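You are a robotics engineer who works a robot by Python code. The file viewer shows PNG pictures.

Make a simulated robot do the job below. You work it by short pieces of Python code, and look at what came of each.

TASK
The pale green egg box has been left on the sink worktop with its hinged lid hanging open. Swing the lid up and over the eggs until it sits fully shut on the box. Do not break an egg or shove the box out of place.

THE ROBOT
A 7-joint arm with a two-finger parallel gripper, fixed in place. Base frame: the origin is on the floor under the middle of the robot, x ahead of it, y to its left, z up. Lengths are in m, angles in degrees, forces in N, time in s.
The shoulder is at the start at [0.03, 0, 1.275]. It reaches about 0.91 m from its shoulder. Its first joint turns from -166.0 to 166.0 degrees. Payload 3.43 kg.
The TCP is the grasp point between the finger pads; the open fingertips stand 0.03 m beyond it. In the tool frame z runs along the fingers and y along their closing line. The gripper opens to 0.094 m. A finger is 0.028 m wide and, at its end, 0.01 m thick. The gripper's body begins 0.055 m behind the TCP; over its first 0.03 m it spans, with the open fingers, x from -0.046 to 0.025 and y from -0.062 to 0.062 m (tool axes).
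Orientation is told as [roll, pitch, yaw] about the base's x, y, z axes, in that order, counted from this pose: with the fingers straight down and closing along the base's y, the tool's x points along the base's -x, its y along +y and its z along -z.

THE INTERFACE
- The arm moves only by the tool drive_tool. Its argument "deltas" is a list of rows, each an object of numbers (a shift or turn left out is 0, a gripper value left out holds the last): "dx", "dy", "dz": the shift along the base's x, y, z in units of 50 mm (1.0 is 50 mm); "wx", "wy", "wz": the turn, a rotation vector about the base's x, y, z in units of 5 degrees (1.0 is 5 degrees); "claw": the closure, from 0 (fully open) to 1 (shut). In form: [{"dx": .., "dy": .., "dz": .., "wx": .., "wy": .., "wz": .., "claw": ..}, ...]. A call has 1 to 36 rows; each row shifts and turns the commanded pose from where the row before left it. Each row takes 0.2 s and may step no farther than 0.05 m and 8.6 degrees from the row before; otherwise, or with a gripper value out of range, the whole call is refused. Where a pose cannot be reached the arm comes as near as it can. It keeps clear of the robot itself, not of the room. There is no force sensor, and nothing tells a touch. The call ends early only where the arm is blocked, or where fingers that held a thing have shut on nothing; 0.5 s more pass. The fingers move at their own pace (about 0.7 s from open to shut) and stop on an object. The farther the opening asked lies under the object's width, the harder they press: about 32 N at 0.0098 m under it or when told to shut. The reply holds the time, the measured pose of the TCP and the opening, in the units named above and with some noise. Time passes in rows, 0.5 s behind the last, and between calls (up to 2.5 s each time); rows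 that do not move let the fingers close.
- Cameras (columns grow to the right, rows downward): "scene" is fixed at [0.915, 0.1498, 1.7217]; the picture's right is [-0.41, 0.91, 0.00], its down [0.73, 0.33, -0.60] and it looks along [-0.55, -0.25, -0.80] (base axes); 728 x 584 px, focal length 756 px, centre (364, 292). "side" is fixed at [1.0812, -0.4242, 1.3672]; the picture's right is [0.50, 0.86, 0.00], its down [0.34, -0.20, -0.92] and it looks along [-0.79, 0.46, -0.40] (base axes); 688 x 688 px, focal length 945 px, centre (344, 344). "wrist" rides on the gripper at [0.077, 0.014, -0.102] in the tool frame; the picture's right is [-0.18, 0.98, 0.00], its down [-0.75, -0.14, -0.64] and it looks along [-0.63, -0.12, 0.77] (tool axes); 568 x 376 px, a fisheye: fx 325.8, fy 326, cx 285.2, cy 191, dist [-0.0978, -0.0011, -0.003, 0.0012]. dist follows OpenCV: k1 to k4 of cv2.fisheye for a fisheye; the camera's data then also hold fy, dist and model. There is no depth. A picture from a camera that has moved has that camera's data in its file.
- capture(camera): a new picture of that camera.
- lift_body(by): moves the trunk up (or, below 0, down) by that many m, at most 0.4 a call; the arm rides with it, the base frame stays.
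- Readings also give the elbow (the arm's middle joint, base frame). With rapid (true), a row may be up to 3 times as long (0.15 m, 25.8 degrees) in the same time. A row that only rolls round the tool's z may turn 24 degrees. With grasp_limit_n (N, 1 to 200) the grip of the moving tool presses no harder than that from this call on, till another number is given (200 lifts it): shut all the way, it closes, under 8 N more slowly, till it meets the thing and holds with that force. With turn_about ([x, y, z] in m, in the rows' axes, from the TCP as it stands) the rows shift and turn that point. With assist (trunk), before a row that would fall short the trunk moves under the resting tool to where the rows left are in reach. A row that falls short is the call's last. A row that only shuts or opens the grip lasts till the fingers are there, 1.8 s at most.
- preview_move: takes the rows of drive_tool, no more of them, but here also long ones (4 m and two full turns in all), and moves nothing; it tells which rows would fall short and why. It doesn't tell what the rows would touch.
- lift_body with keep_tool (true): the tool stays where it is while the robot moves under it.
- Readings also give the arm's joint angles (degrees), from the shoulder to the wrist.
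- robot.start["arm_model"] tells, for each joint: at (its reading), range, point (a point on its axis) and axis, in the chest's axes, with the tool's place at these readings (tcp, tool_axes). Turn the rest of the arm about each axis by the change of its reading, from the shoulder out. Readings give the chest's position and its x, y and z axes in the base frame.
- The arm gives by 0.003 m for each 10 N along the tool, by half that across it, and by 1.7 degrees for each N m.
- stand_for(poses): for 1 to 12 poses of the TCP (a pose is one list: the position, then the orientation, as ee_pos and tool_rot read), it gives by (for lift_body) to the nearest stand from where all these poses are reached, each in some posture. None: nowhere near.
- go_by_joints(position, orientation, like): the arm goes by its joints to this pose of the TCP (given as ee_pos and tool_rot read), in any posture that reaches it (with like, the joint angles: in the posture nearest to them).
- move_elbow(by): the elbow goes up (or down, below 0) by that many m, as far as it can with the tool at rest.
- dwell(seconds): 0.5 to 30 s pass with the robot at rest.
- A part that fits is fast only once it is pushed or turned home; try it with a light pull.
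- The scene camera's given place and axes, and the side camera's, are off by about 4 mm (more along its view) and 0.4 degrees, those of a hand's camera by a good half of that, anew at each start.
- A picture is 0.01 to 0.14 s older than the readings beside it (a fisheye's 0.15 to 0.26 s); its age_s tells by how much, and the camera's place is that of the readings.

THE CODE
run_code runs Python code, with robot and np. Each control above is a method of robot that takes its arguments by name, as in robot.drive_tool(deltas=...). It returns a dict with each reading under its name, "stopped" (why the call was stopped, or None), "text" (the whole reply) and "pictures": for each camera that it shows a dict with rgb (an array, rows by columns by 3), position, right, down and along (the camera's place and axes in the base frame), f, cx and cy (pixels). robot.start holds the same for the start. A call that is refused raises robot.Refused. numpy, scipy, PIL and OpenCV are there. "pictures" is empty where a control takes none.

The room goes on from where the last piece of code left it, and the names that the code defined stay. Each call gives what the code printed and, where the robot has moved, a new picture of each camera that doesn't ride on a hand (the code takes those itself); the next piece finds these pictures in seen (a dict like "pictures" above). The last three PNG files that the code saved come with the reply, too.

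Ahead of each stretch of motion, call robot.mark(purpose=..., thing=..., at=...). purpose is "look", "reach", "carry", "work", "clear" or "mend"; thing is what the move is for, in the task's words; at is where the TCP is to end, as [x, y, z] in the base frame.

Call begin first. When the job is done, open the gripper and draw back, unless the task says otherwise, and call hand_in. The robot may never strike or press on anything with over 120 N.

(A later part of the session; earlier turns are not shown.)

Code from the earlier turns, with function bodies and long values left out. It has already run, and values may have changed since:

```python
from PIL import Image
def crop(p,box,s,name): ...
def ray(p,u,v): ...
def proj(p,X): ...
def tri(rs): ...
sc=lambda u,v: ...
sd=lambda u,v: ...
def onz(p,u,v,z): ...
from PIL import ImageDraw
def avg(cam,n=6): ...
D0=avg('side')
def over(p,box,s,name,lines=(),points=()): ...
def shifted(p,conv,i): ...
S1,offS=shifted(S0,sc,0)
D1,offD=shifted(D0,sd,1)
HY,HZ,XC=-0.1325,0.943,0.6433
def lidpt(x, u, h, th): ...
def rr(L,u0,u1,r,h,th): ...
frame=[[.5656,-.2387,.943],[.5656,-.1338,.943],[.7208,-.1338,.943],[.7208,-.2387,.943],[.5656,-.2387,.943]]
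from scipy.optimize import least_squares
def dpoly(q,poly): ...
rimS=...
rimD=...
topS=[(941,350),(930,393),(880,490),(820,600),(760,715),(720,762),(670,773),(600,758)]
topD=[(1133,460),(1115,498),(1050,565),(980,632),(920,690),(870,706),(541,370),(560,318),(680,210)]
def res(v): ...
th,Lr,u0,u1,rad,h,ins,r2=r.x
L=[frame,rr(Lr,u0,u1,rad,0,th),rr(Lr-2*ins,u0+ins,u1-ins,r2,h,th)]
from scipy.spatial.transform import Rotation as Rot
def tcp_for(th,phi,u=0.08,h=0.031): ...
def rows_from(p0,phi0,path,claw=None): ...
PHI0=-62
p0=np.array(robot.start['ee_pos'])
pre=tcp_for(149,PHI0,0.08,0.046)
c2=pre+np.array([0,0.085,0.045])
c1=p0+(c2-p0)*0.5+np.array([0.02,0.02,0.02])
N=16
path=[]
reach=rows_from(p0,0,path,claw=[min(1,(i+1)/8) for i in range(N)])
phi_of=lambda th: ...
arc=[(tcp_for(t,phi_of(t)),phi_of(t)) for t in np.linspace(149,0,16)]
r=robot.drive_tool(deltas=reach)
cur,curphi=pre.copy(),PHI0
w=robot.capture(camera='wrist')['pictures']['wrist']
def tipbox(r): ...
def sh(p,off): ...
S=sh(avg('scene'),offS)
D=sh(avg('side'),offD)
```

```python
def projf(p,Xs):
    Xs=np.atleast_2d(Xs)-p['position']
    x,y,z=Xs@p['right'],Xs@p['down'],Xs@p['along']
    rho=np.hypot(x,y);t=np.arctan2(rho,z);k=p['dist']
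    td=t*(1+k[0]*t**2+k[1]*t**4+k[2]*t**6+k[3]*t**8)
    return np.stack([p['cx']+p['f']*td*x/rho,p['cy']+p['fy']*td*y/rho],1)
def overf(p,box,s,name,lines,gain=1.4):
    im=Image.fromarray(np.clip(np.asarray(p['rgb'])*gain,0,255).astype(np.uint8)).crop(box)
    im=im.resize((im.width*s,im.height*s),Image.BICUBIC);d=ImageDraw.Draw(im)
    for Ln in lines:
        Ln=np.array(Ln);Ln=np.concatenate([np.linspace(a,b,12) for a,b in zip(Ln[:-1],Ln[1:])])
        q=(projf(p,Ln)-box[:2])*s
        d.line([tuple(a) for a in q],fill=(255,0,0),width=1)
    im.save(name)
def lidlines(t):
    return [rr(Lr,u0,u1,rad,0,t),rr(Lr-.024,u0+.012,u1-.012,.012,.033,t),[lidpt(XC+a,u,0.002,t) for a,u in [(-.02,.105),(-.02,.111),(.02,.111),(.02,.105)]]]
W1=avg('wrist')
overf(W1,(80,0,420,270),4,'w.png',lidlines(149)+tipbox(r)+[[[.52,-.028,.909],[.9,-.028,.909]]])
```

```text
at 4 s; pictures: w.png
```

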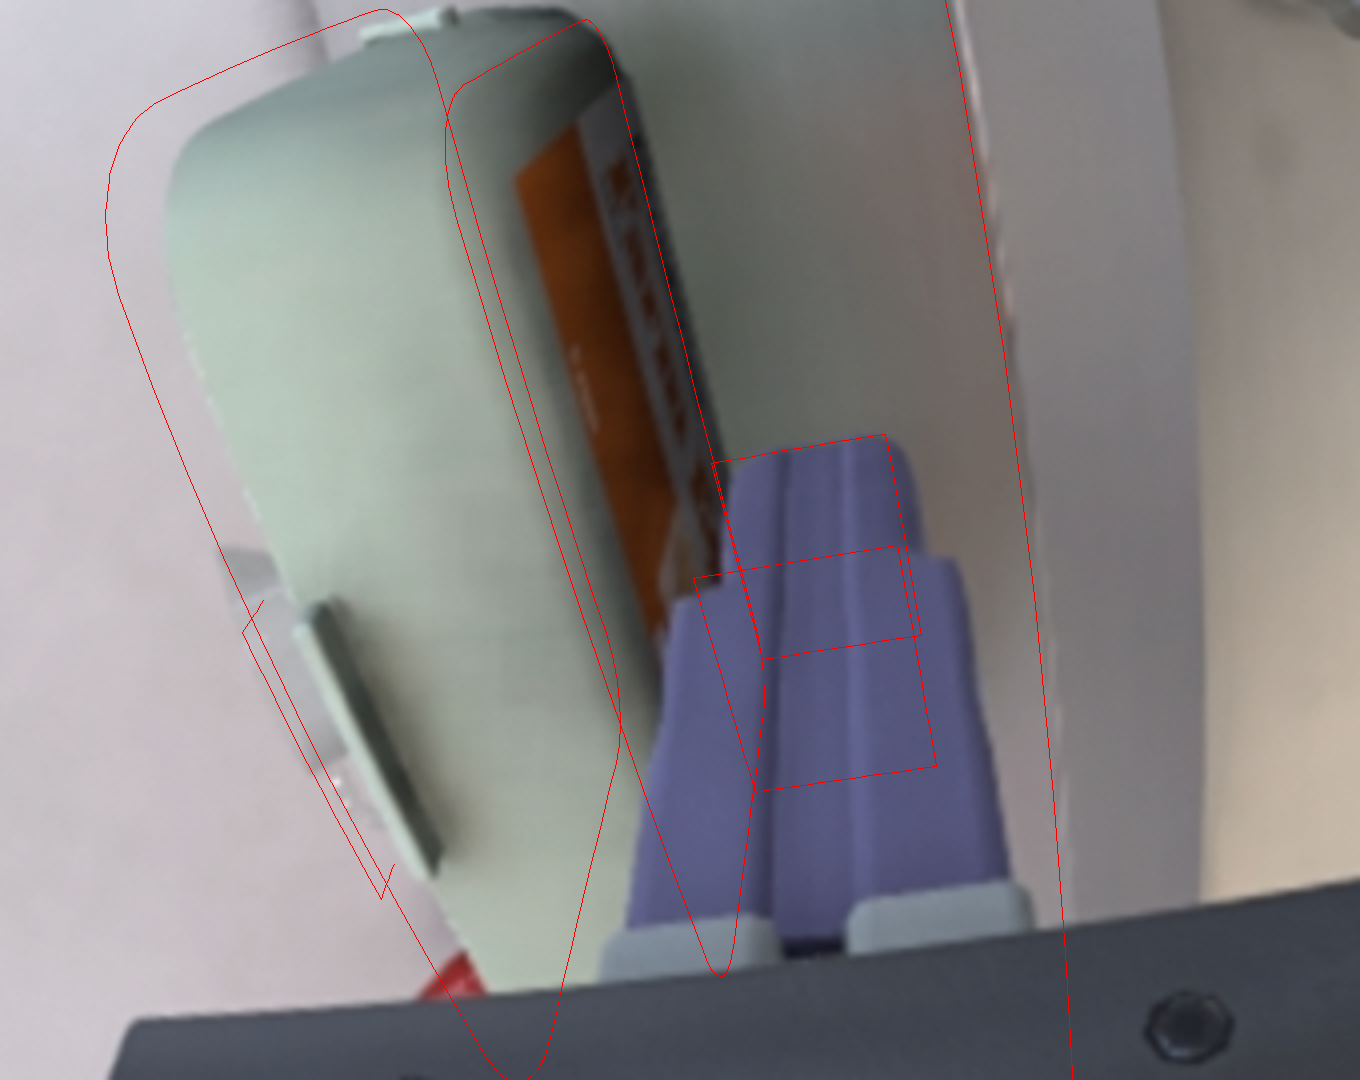

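```python
HZ=0.940
ths=[155,150,143,135,127,119,111,104,98,95]
path=[]
for i,t in enumerate(ths):
    f=max(PHI0,phi_of(t));u=0.08+0.005*max(0,1-(i+1)/3)
    path.append((tcp_for(t,f,u),f))
robot.mark(purpose='work',thing='hinged lid of the egg box',at=[float(a) for a in path[-1][0]])
r=robot.drive_tool(deltas=rows_from(cur,curphi,path));print(r['text'])
cur,curphi=path[-1]
S=sh(avg('scene'),offS);D=sh(avg('side'),offD);W=avg('wrist')
overf(W,(0,0,568,376),2,'w.png',lidlines(95)+tipbox(r))
HZ=0.943
over(S,(100,340,440,584),3,'a.png',[frame]+lidlines(95)+tipbox(r))
over(D,(190,380,688,688),2,'b.png',[frame]+lidlines(95)+tipbox(r))
HZ=0.940
```

```text
t: 6.1
ee_pos: [0.6421, -0.0665, 1.0323]
tool_rot: [-41.6, 0.1, 0.1]
opening: 0.0001
joint angles: [-17.6, 67.5, -20.8, 67.9, -26.9, 55.7, 25.3]
elbow: [0.3691, 0.0903, 1.3808]
joints allow a turn about the tool's z of: [190.0, -210.0]
trunk travel left (down, up): [-0.284, 0.306]
chest position: [-0.0003, 0.0002, 1.2746]
chest axes: [[1.0, 0.0, -0.0003], [0.0, 1.0, 0.0], [0.0003, 0.0, 1.0]]
at 6 s; pictures: scene, side, w.png, a.png, b.png
```

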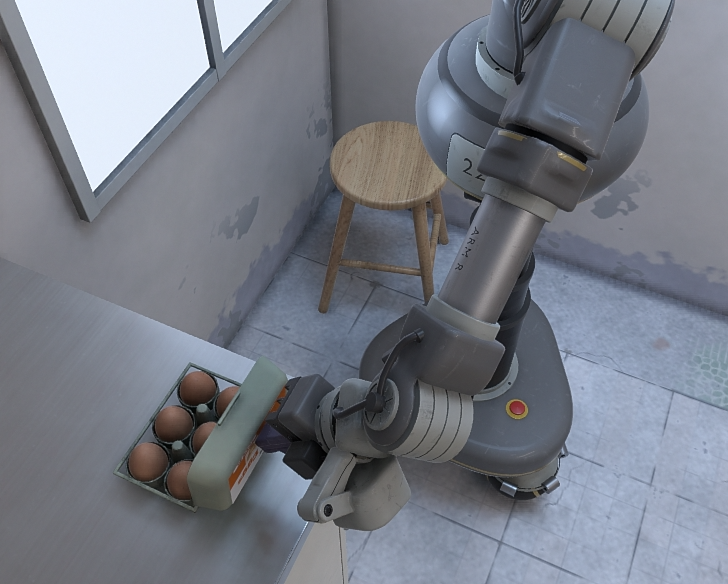

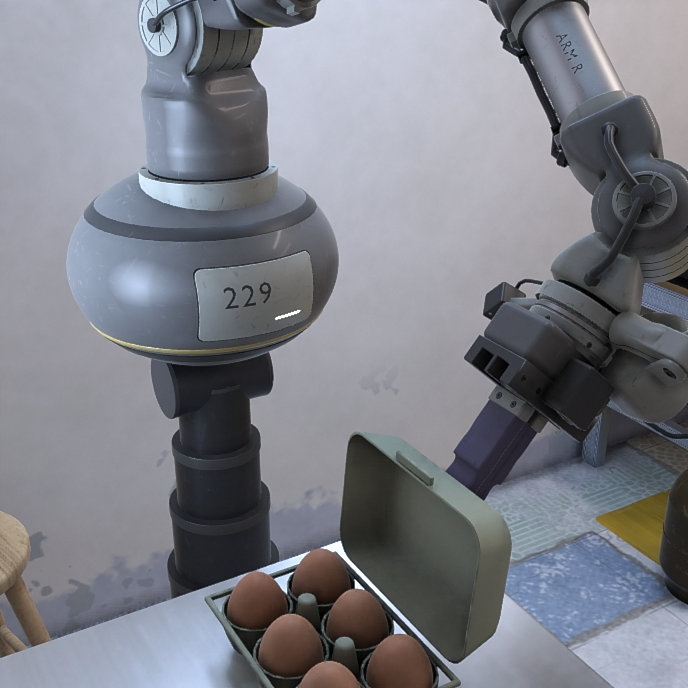

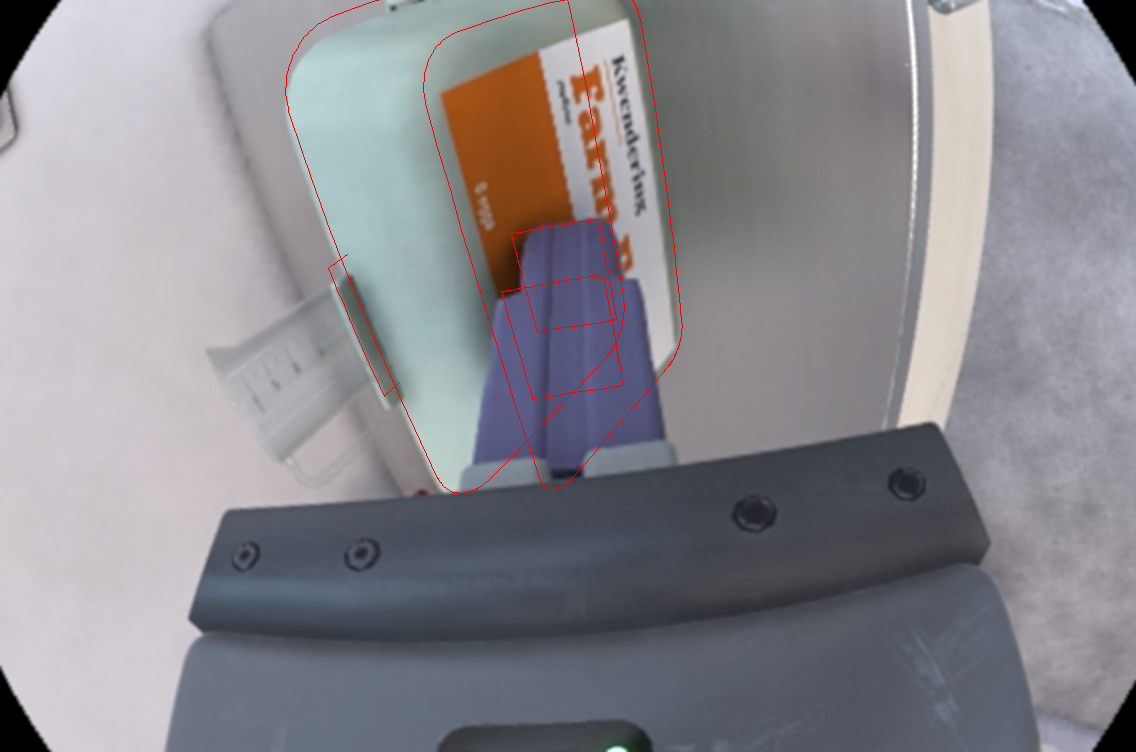

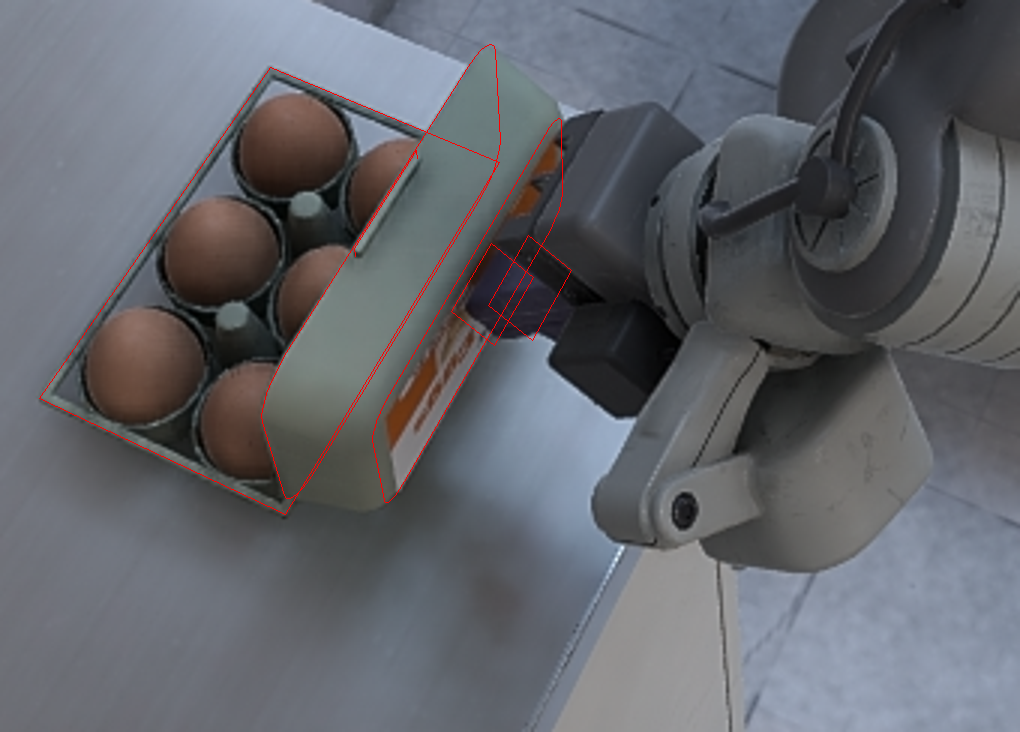

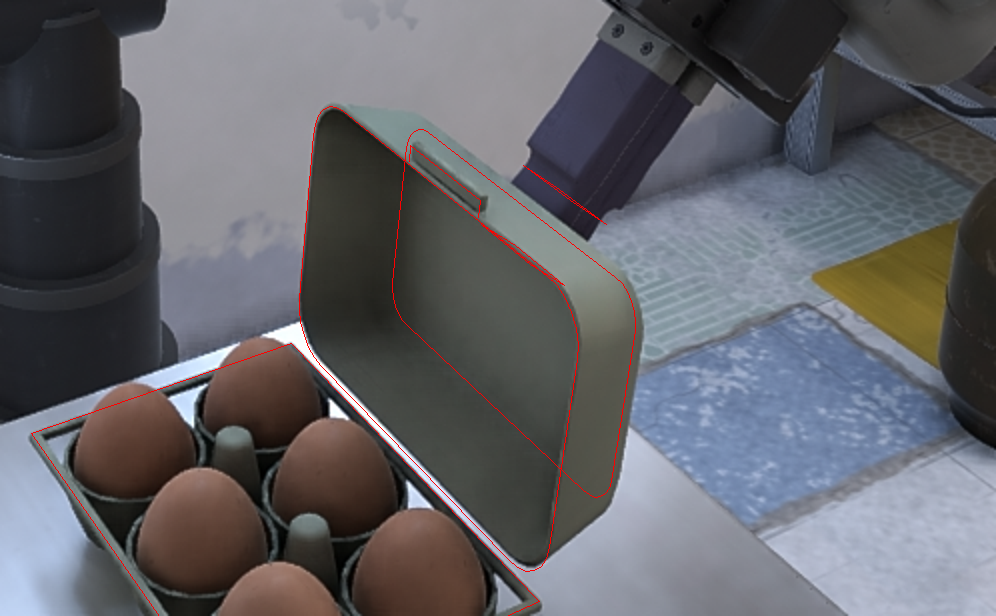

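```python
ths=[92,86,78,70,62,54,46,38,30,23,17,12,8.5,7]
path=[(tcp_for(t,phi_of(t)),phi_of(t)) for t in ths]
robot.mark(purpose='work',thing='hinged lid of the egg box',at=[float(a) for a in path[-1][0]])
r=robot.drive_tool(deltas=rows_from(cur,curphi,path));print(r['text'])
cur,curphi=path[-1];print(cur)
S=sh(avg('scene'),offS);D=sh(avg('side'),offD);W=avg('wrist')
overf(W,(0,0,568,376),2,'w.png',lidlines(0)+tipbox(r),1.1)
HZ=0.943
over(S,(60,320,340,560),4,'a.png',[frame]+lidlines(0)+tipbox(r))
over(D,(180,480,480,688),4,'b.png',[frame]+lidlines(0)+tipbox(r))
HZ=0.940
```

```text
t: 9.2
ee_pos: [0.6443, -0.1918, 1.0106]
tool_rot: [-7.8, -0.1, 0.3]
opening: 0.0001
joint angles: [15.7, 65.6, 1.2, 62.3, -11.1, 50.3, -8.6]
elbow: [0.3659, -0.0918, 1.3893]
joints allow a turn about the tool's z of: [210.0, -180.0]
trunk travel left (down, up): [-0.284, 0.306]
chest position: [-0.0007, 0.0006, 1.2747]
chest axes: [[1.0, 0.0003, 0.0], [-0.0003, 1.0, -0.0003], [0.0, 0.0003, 1.0]]
[ 0.6433     -0.1942073   1.00891349]
at 9 s; pictures: scene, side, w.png, a.png, b.png
```

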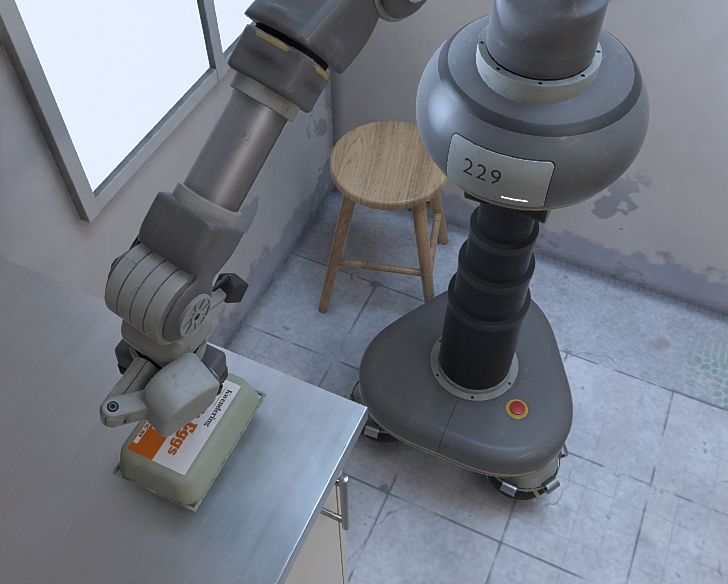

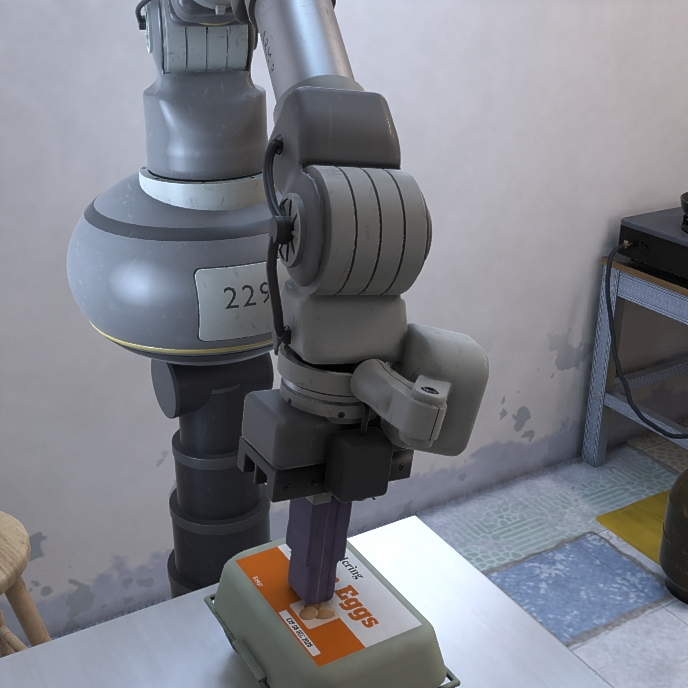

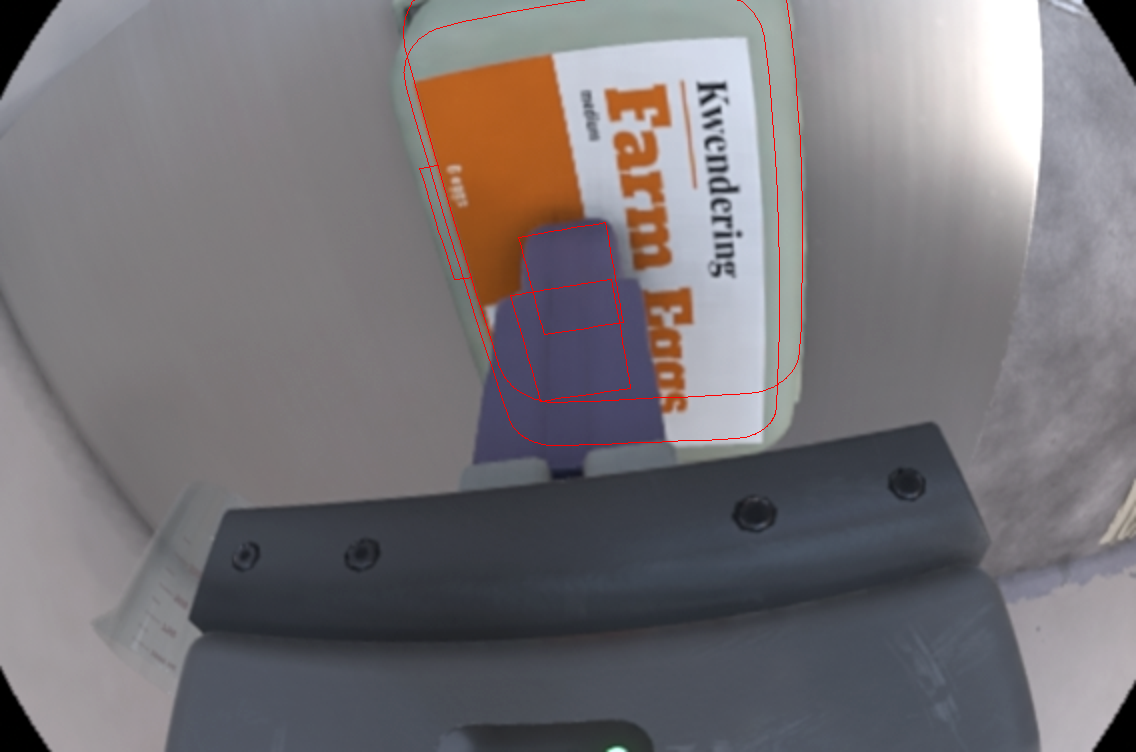

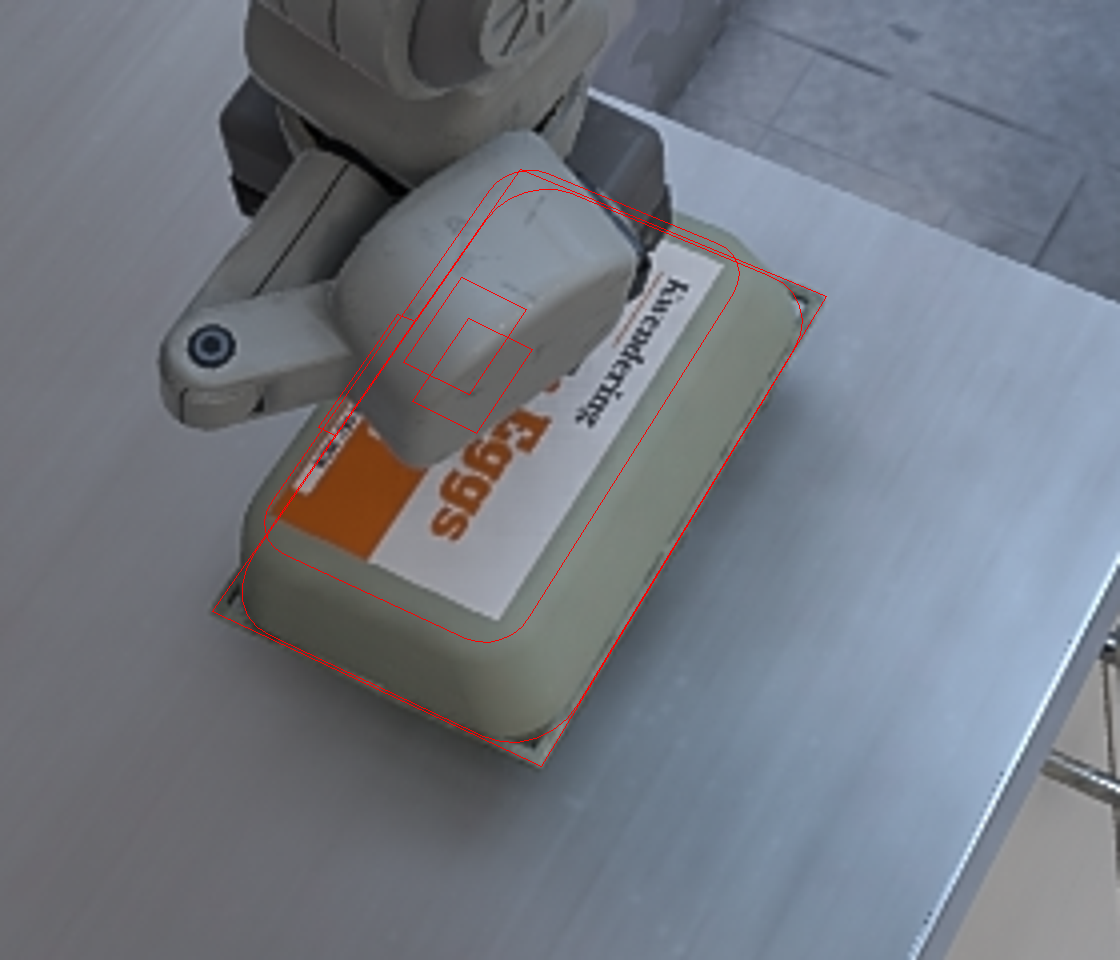

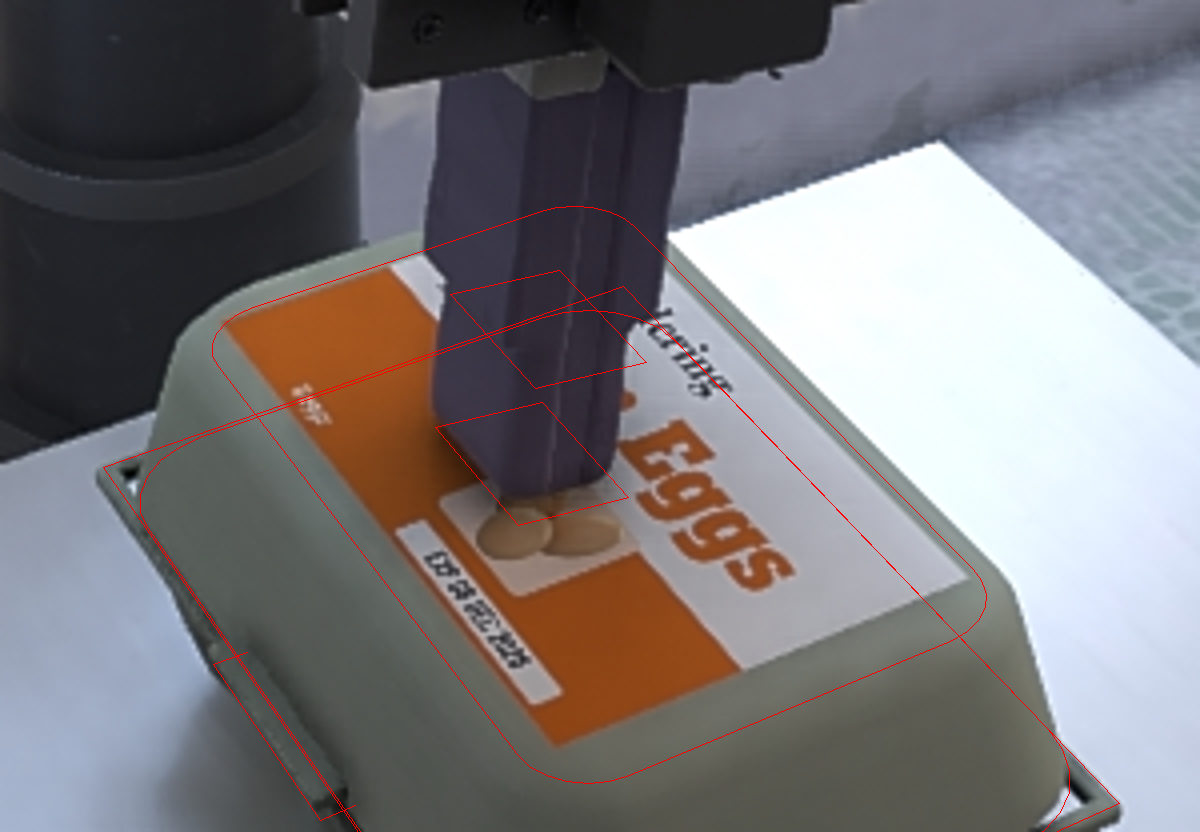

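```python
def crop2(p,box,s,name,g=1.6):
    im=Image.fromarray(np.clip(p['rgb']*g,0,255).astype(np.uint8)).crop(box)
    im.resize((im.width*s,im.height*s),Image.LANCZOS).save(name)
Sa,Da,Wa=S,D,W
crop2(D,(195,570,305,688),9,'b.png')
crop2(D0,(195,570,305,688),9,'a.png')
s2=lambda u,v:(60+u/4,320+v/4);d2=lambda u,v:(180+u/4,480+v/4)
def rayf(p,u,v):
    x,y=(u-p['cx'])/p['f'],(v-p['cy'])/p['fy'];td=np.hypot(x,y);t=td;k=p['dist']
    for _ in range(30):t=td/(1+k[0]*t**2+k[1]*t**4+k[2]*t**6+k[3]*t**8)
    d=np.sin(t)*(x*p['right']+y*p['down'])/td+np.cos(t)*p['along'];return p['position'],d/np.linalg.norm(d)
for a,b in [((269,514),(556,747)),((369,560),(742,669)),((499,620),(970,578))]:
    print(tri([ray(S,*s2(*a)),ray(D,*d2(*b))]))
print('wrist+side')
for a,b in [((414,81),(224,324)),((552,54),(388,267)),((762,442),(970,578))]:
    print(tri([rayf(W,a[0]/2,a[1]/2),ray(D,*d2(*b))]))
print('wrist+scene')
for a,b in [((747,38),(724,266)),((762,442),(499,620))]:
    print(tri([rayf(W,a[0]/2,a[1]/2),ray(S,*s2(*b))]))
print(W['position'],W['along'])
print(robot.capture(camera='wrist').keys())
```

```text
(array([ 0.70137773, -0.22285815,  0.97984923]), [np.float64(7.735808752994533e-05), np.float64(7.735808752991044e-05)])
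(array([ 0.70139313, -0.19121062,  0.98009886]), [np.float64(6.1753080148340586e-06), np.float64(6.175308015029713e-06)])
(array([ 0.70182024, -0.15072087,  0.98043296]), [np.float64(0.0002857547286859433), np.float64(0.0002857547286856996)])
wrist+side
(array([ 0.58775233, -0.2221398 ,  0.98093438]), [np.float64(0.0016290227312929096), np.float64(0.0016290227312928682)])
(array([ 0.58780659, -0.19130128,  0.98176601]), [np.float64(0.0015712335416058322), np.float64(0.001571233541605818)])
(array([ 0.70227896, -0.15074643,  0.98055897]), [np.float64(1.2799356928708109e-05), np.float64(1.2799356928751435e-05)])
wrist+scene
(array([ 0.58787901, -0.1502394 ,  0.98346855]), [np.float64(0.0008520259984875151), np.float64(0.0008520259984875644)])
(array([ 0.70175339, -0.15072746,  0.98102432]), [np.float64(6.499606738640437e-05), np.float64(6.499606738653533e-05)])
[ 0.5653 -0.1645  1.1098] [ 0.6346 -0.2177 -0.7416]
dict_keys(['stopped', 'text', 'taken', 'pictures'])
at 9 s; pictures: b.png, a.png
```

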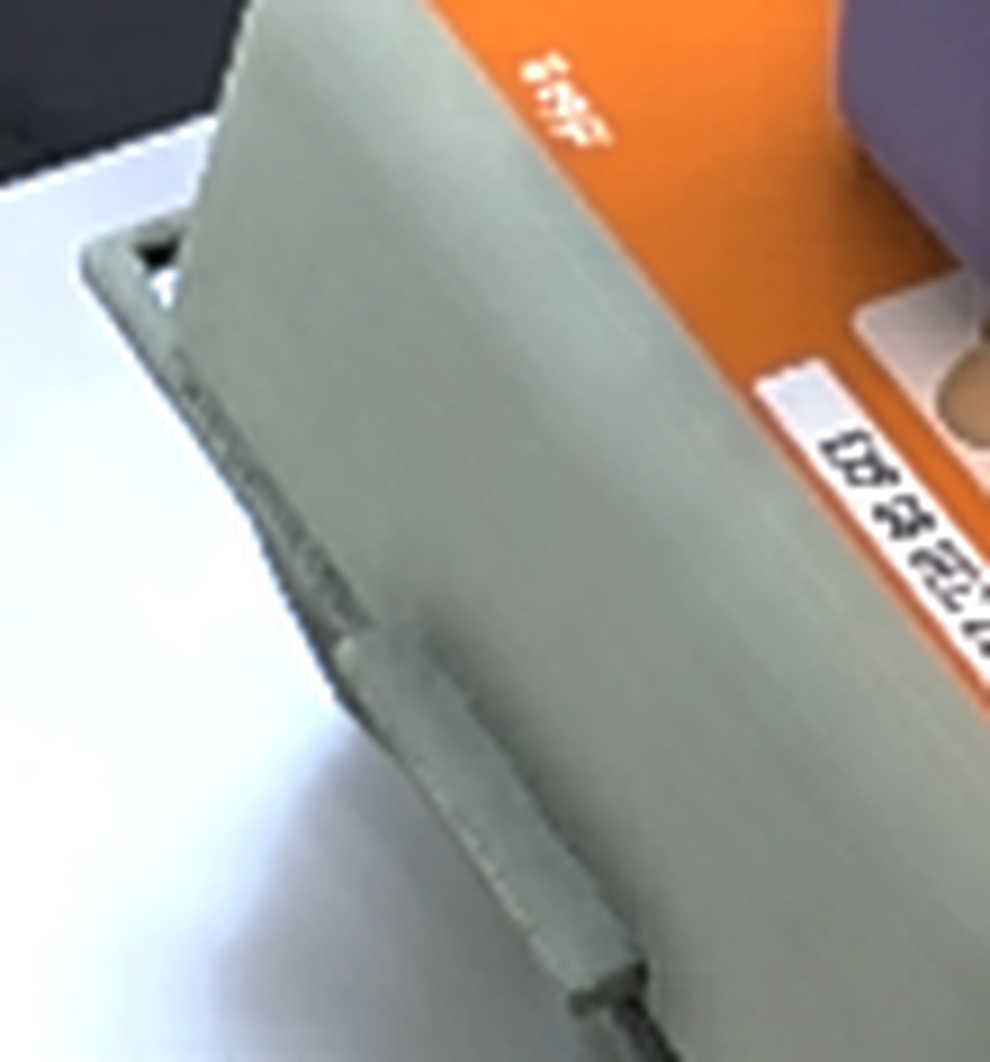

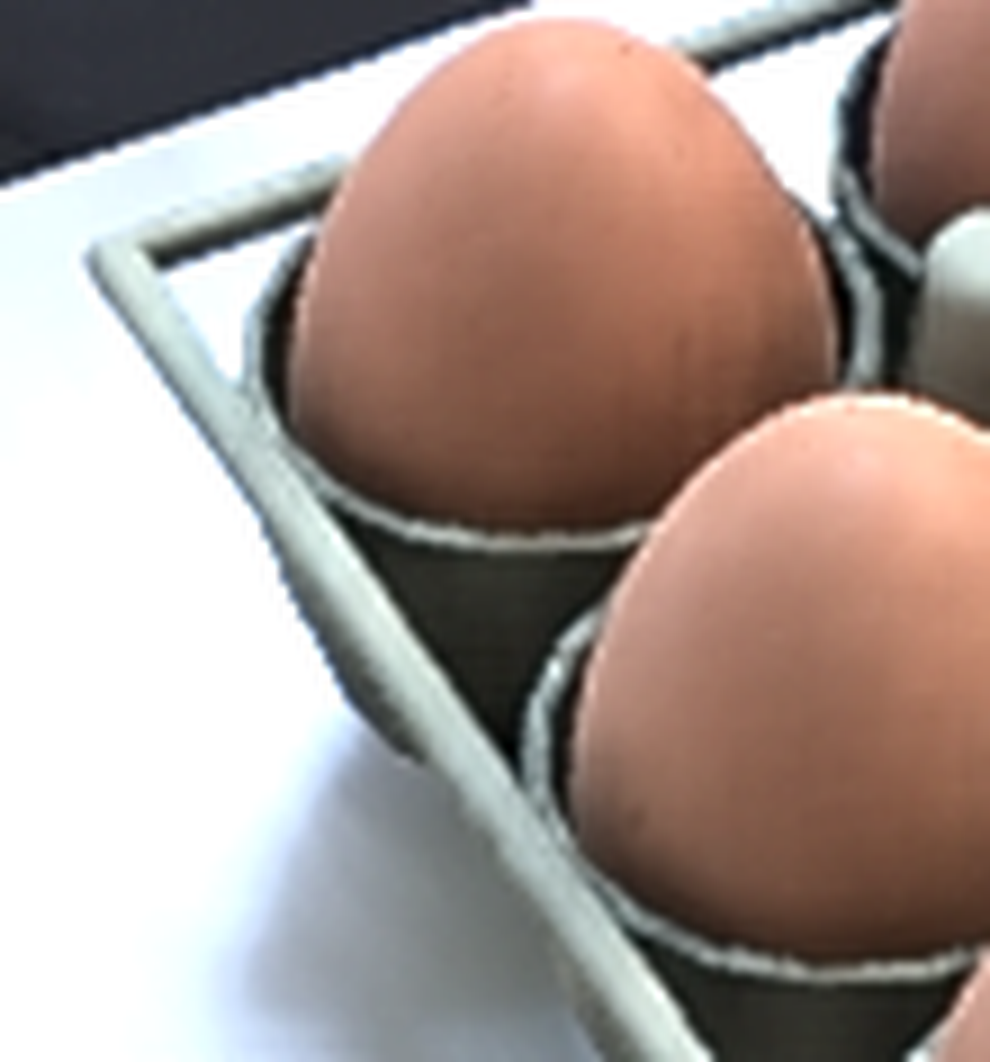

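```python
end=np.array([0.55,-0.11,1.16]);c1=cur+[0,0.006,0.08];c2=end+[0.05,-0.045,-0.03]
N=10;path=[]
for i in range(1,N+1):
    t=i/N;s=t*t*(3-2*t)
    path.append(((1-s)**3*cur+3*(1-s)**2*s*c1+3*(1-s)*s*s*c2+s**3*end,curphi*(1-s*s)))
rows=rows_from(cur,curphi,path,claw=[1,1,1,.75,.5,.25,0,0,0,0])
robot.mark(purpose='clear',thing='egg box',at=[float(a) for a in end])
r=robot.drive_tool(deltas=rows);print(r['text'])
cur,curphi=path[-1]
S=sh(avg('scene'),offS);D=sh(avg('side'),offD)
lab=[[0.70138,-0.22286,0.97985],[0.70139,-0.19121,0.9801],[0.70182,-0.15072,0.98043]]
over(S,(60,320,340,560),4,'a.png',[],lab+frame)
over(D,(180,480,480,688),4,'b.png',[],lab+frame)
crop2(D,(195,570,305,688),9,'c.png')
```

```text
t: 11.8
ee_pos: [0.5494, -0.11, 1.1587]
tool_rot: [-0.1, -0.2, 0.0]
opening: 0.0938
joint angles: [16.1, 36.3, 6.1, 92.7, -4.8, 51.1, -8.3]
elbow: [0.2668, -0.0621, 1.546]
joints allow a turn about the tool's z of: [230.0, -200.0]
trunk travel left (down, up): [-0.284, 0.306]
chest position: [-0.0004, -0.0, 1.2746]
chest axes: [[1.0, 0.0, -0.0002], [0.0, 1.0, 0.0001], [0.0002, -0.0001, 1.0]]
at 12 s; pictures: scene, side, a.png, b.png, c.png
```

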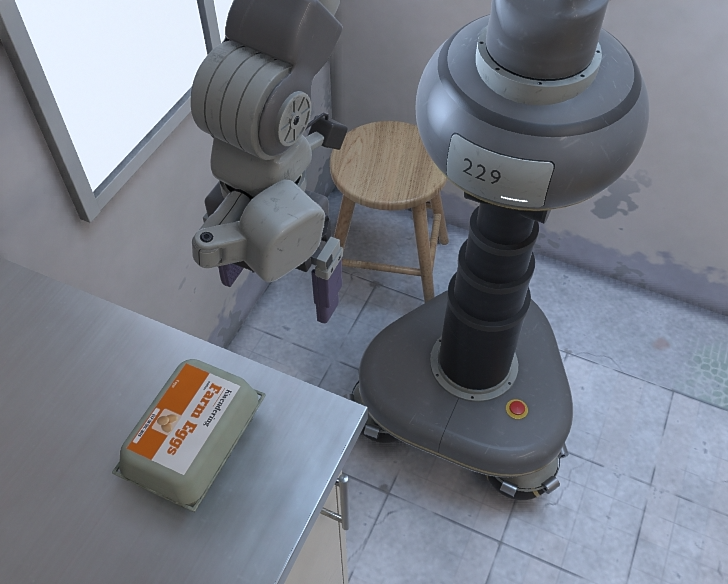

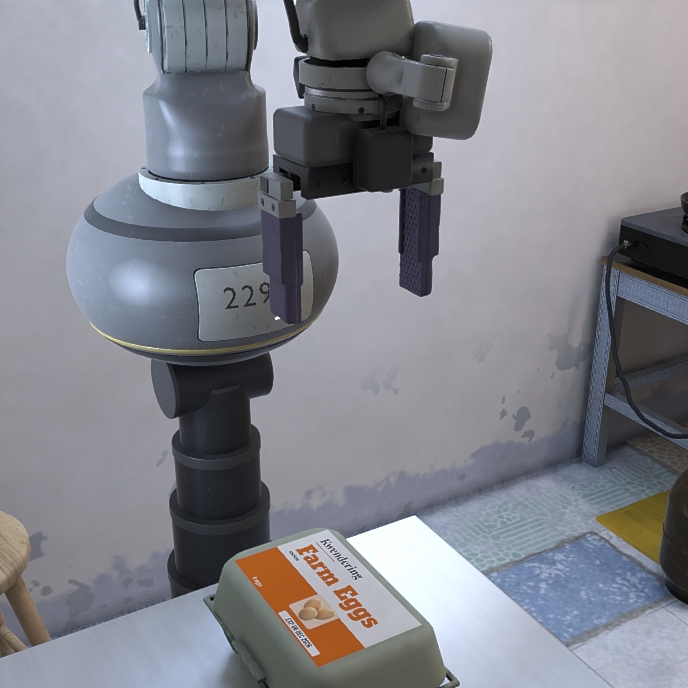

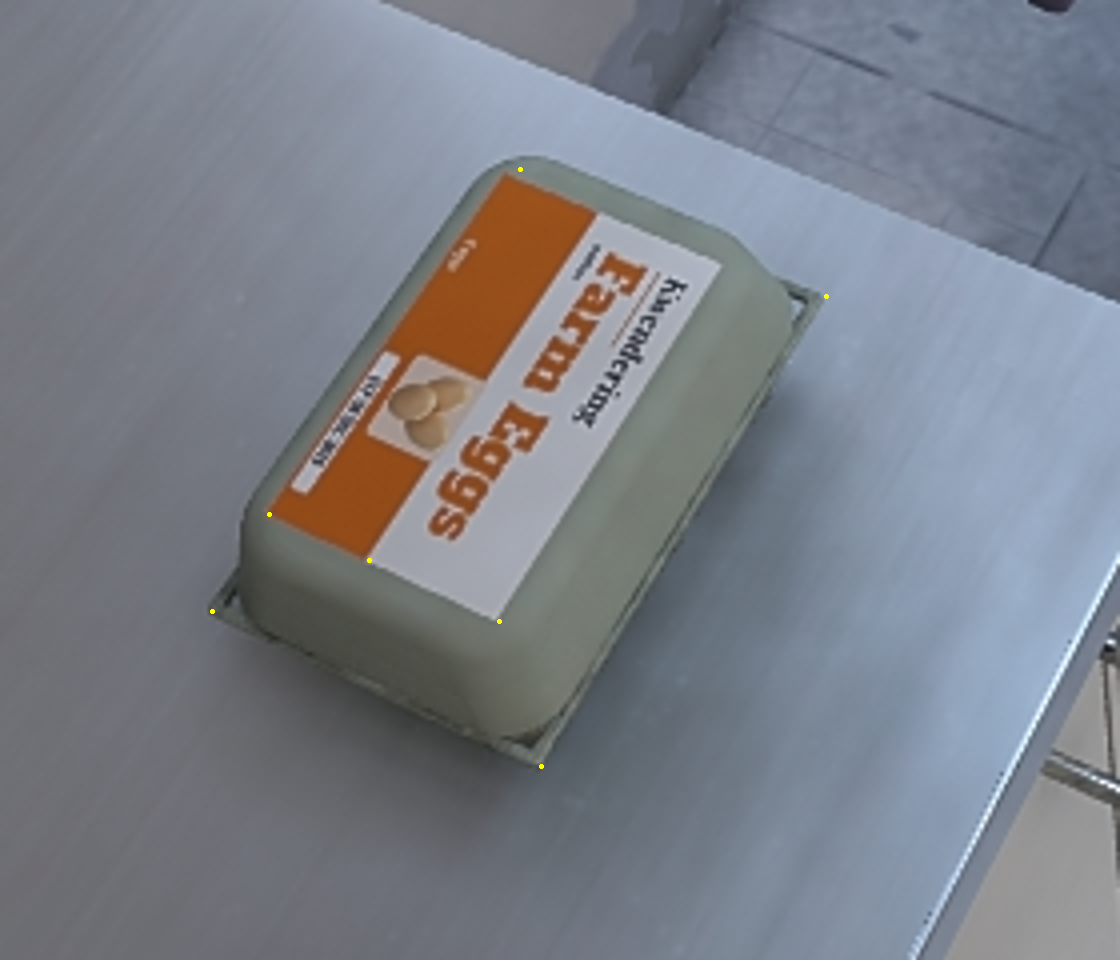

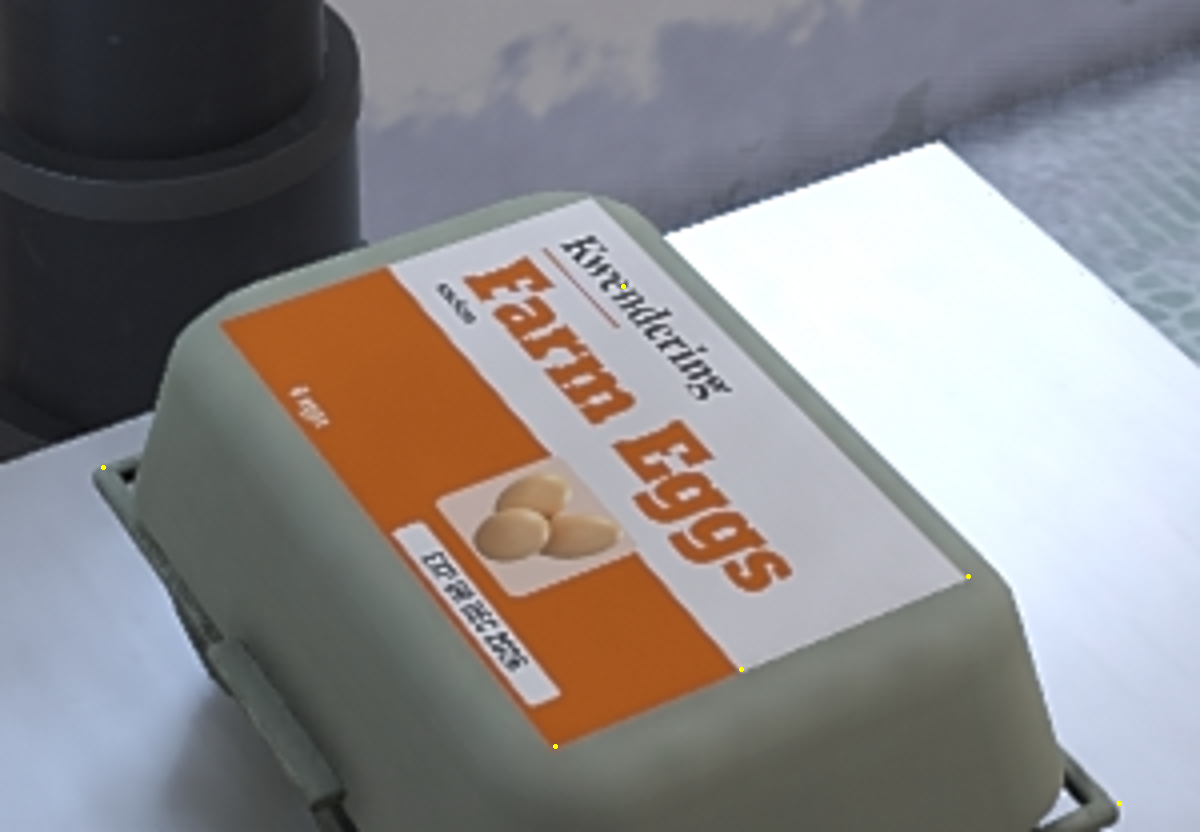

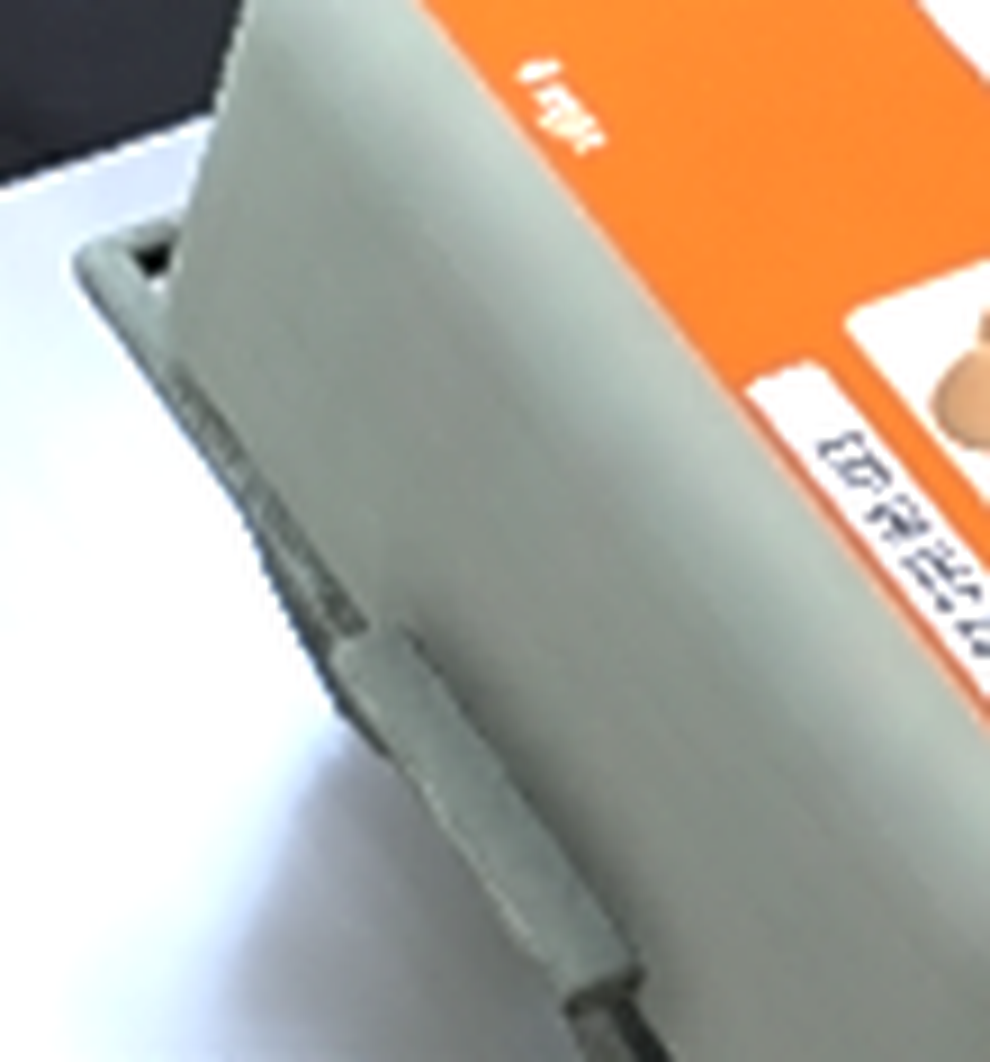

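Request:
hand_in()

```text
Handed in.
```

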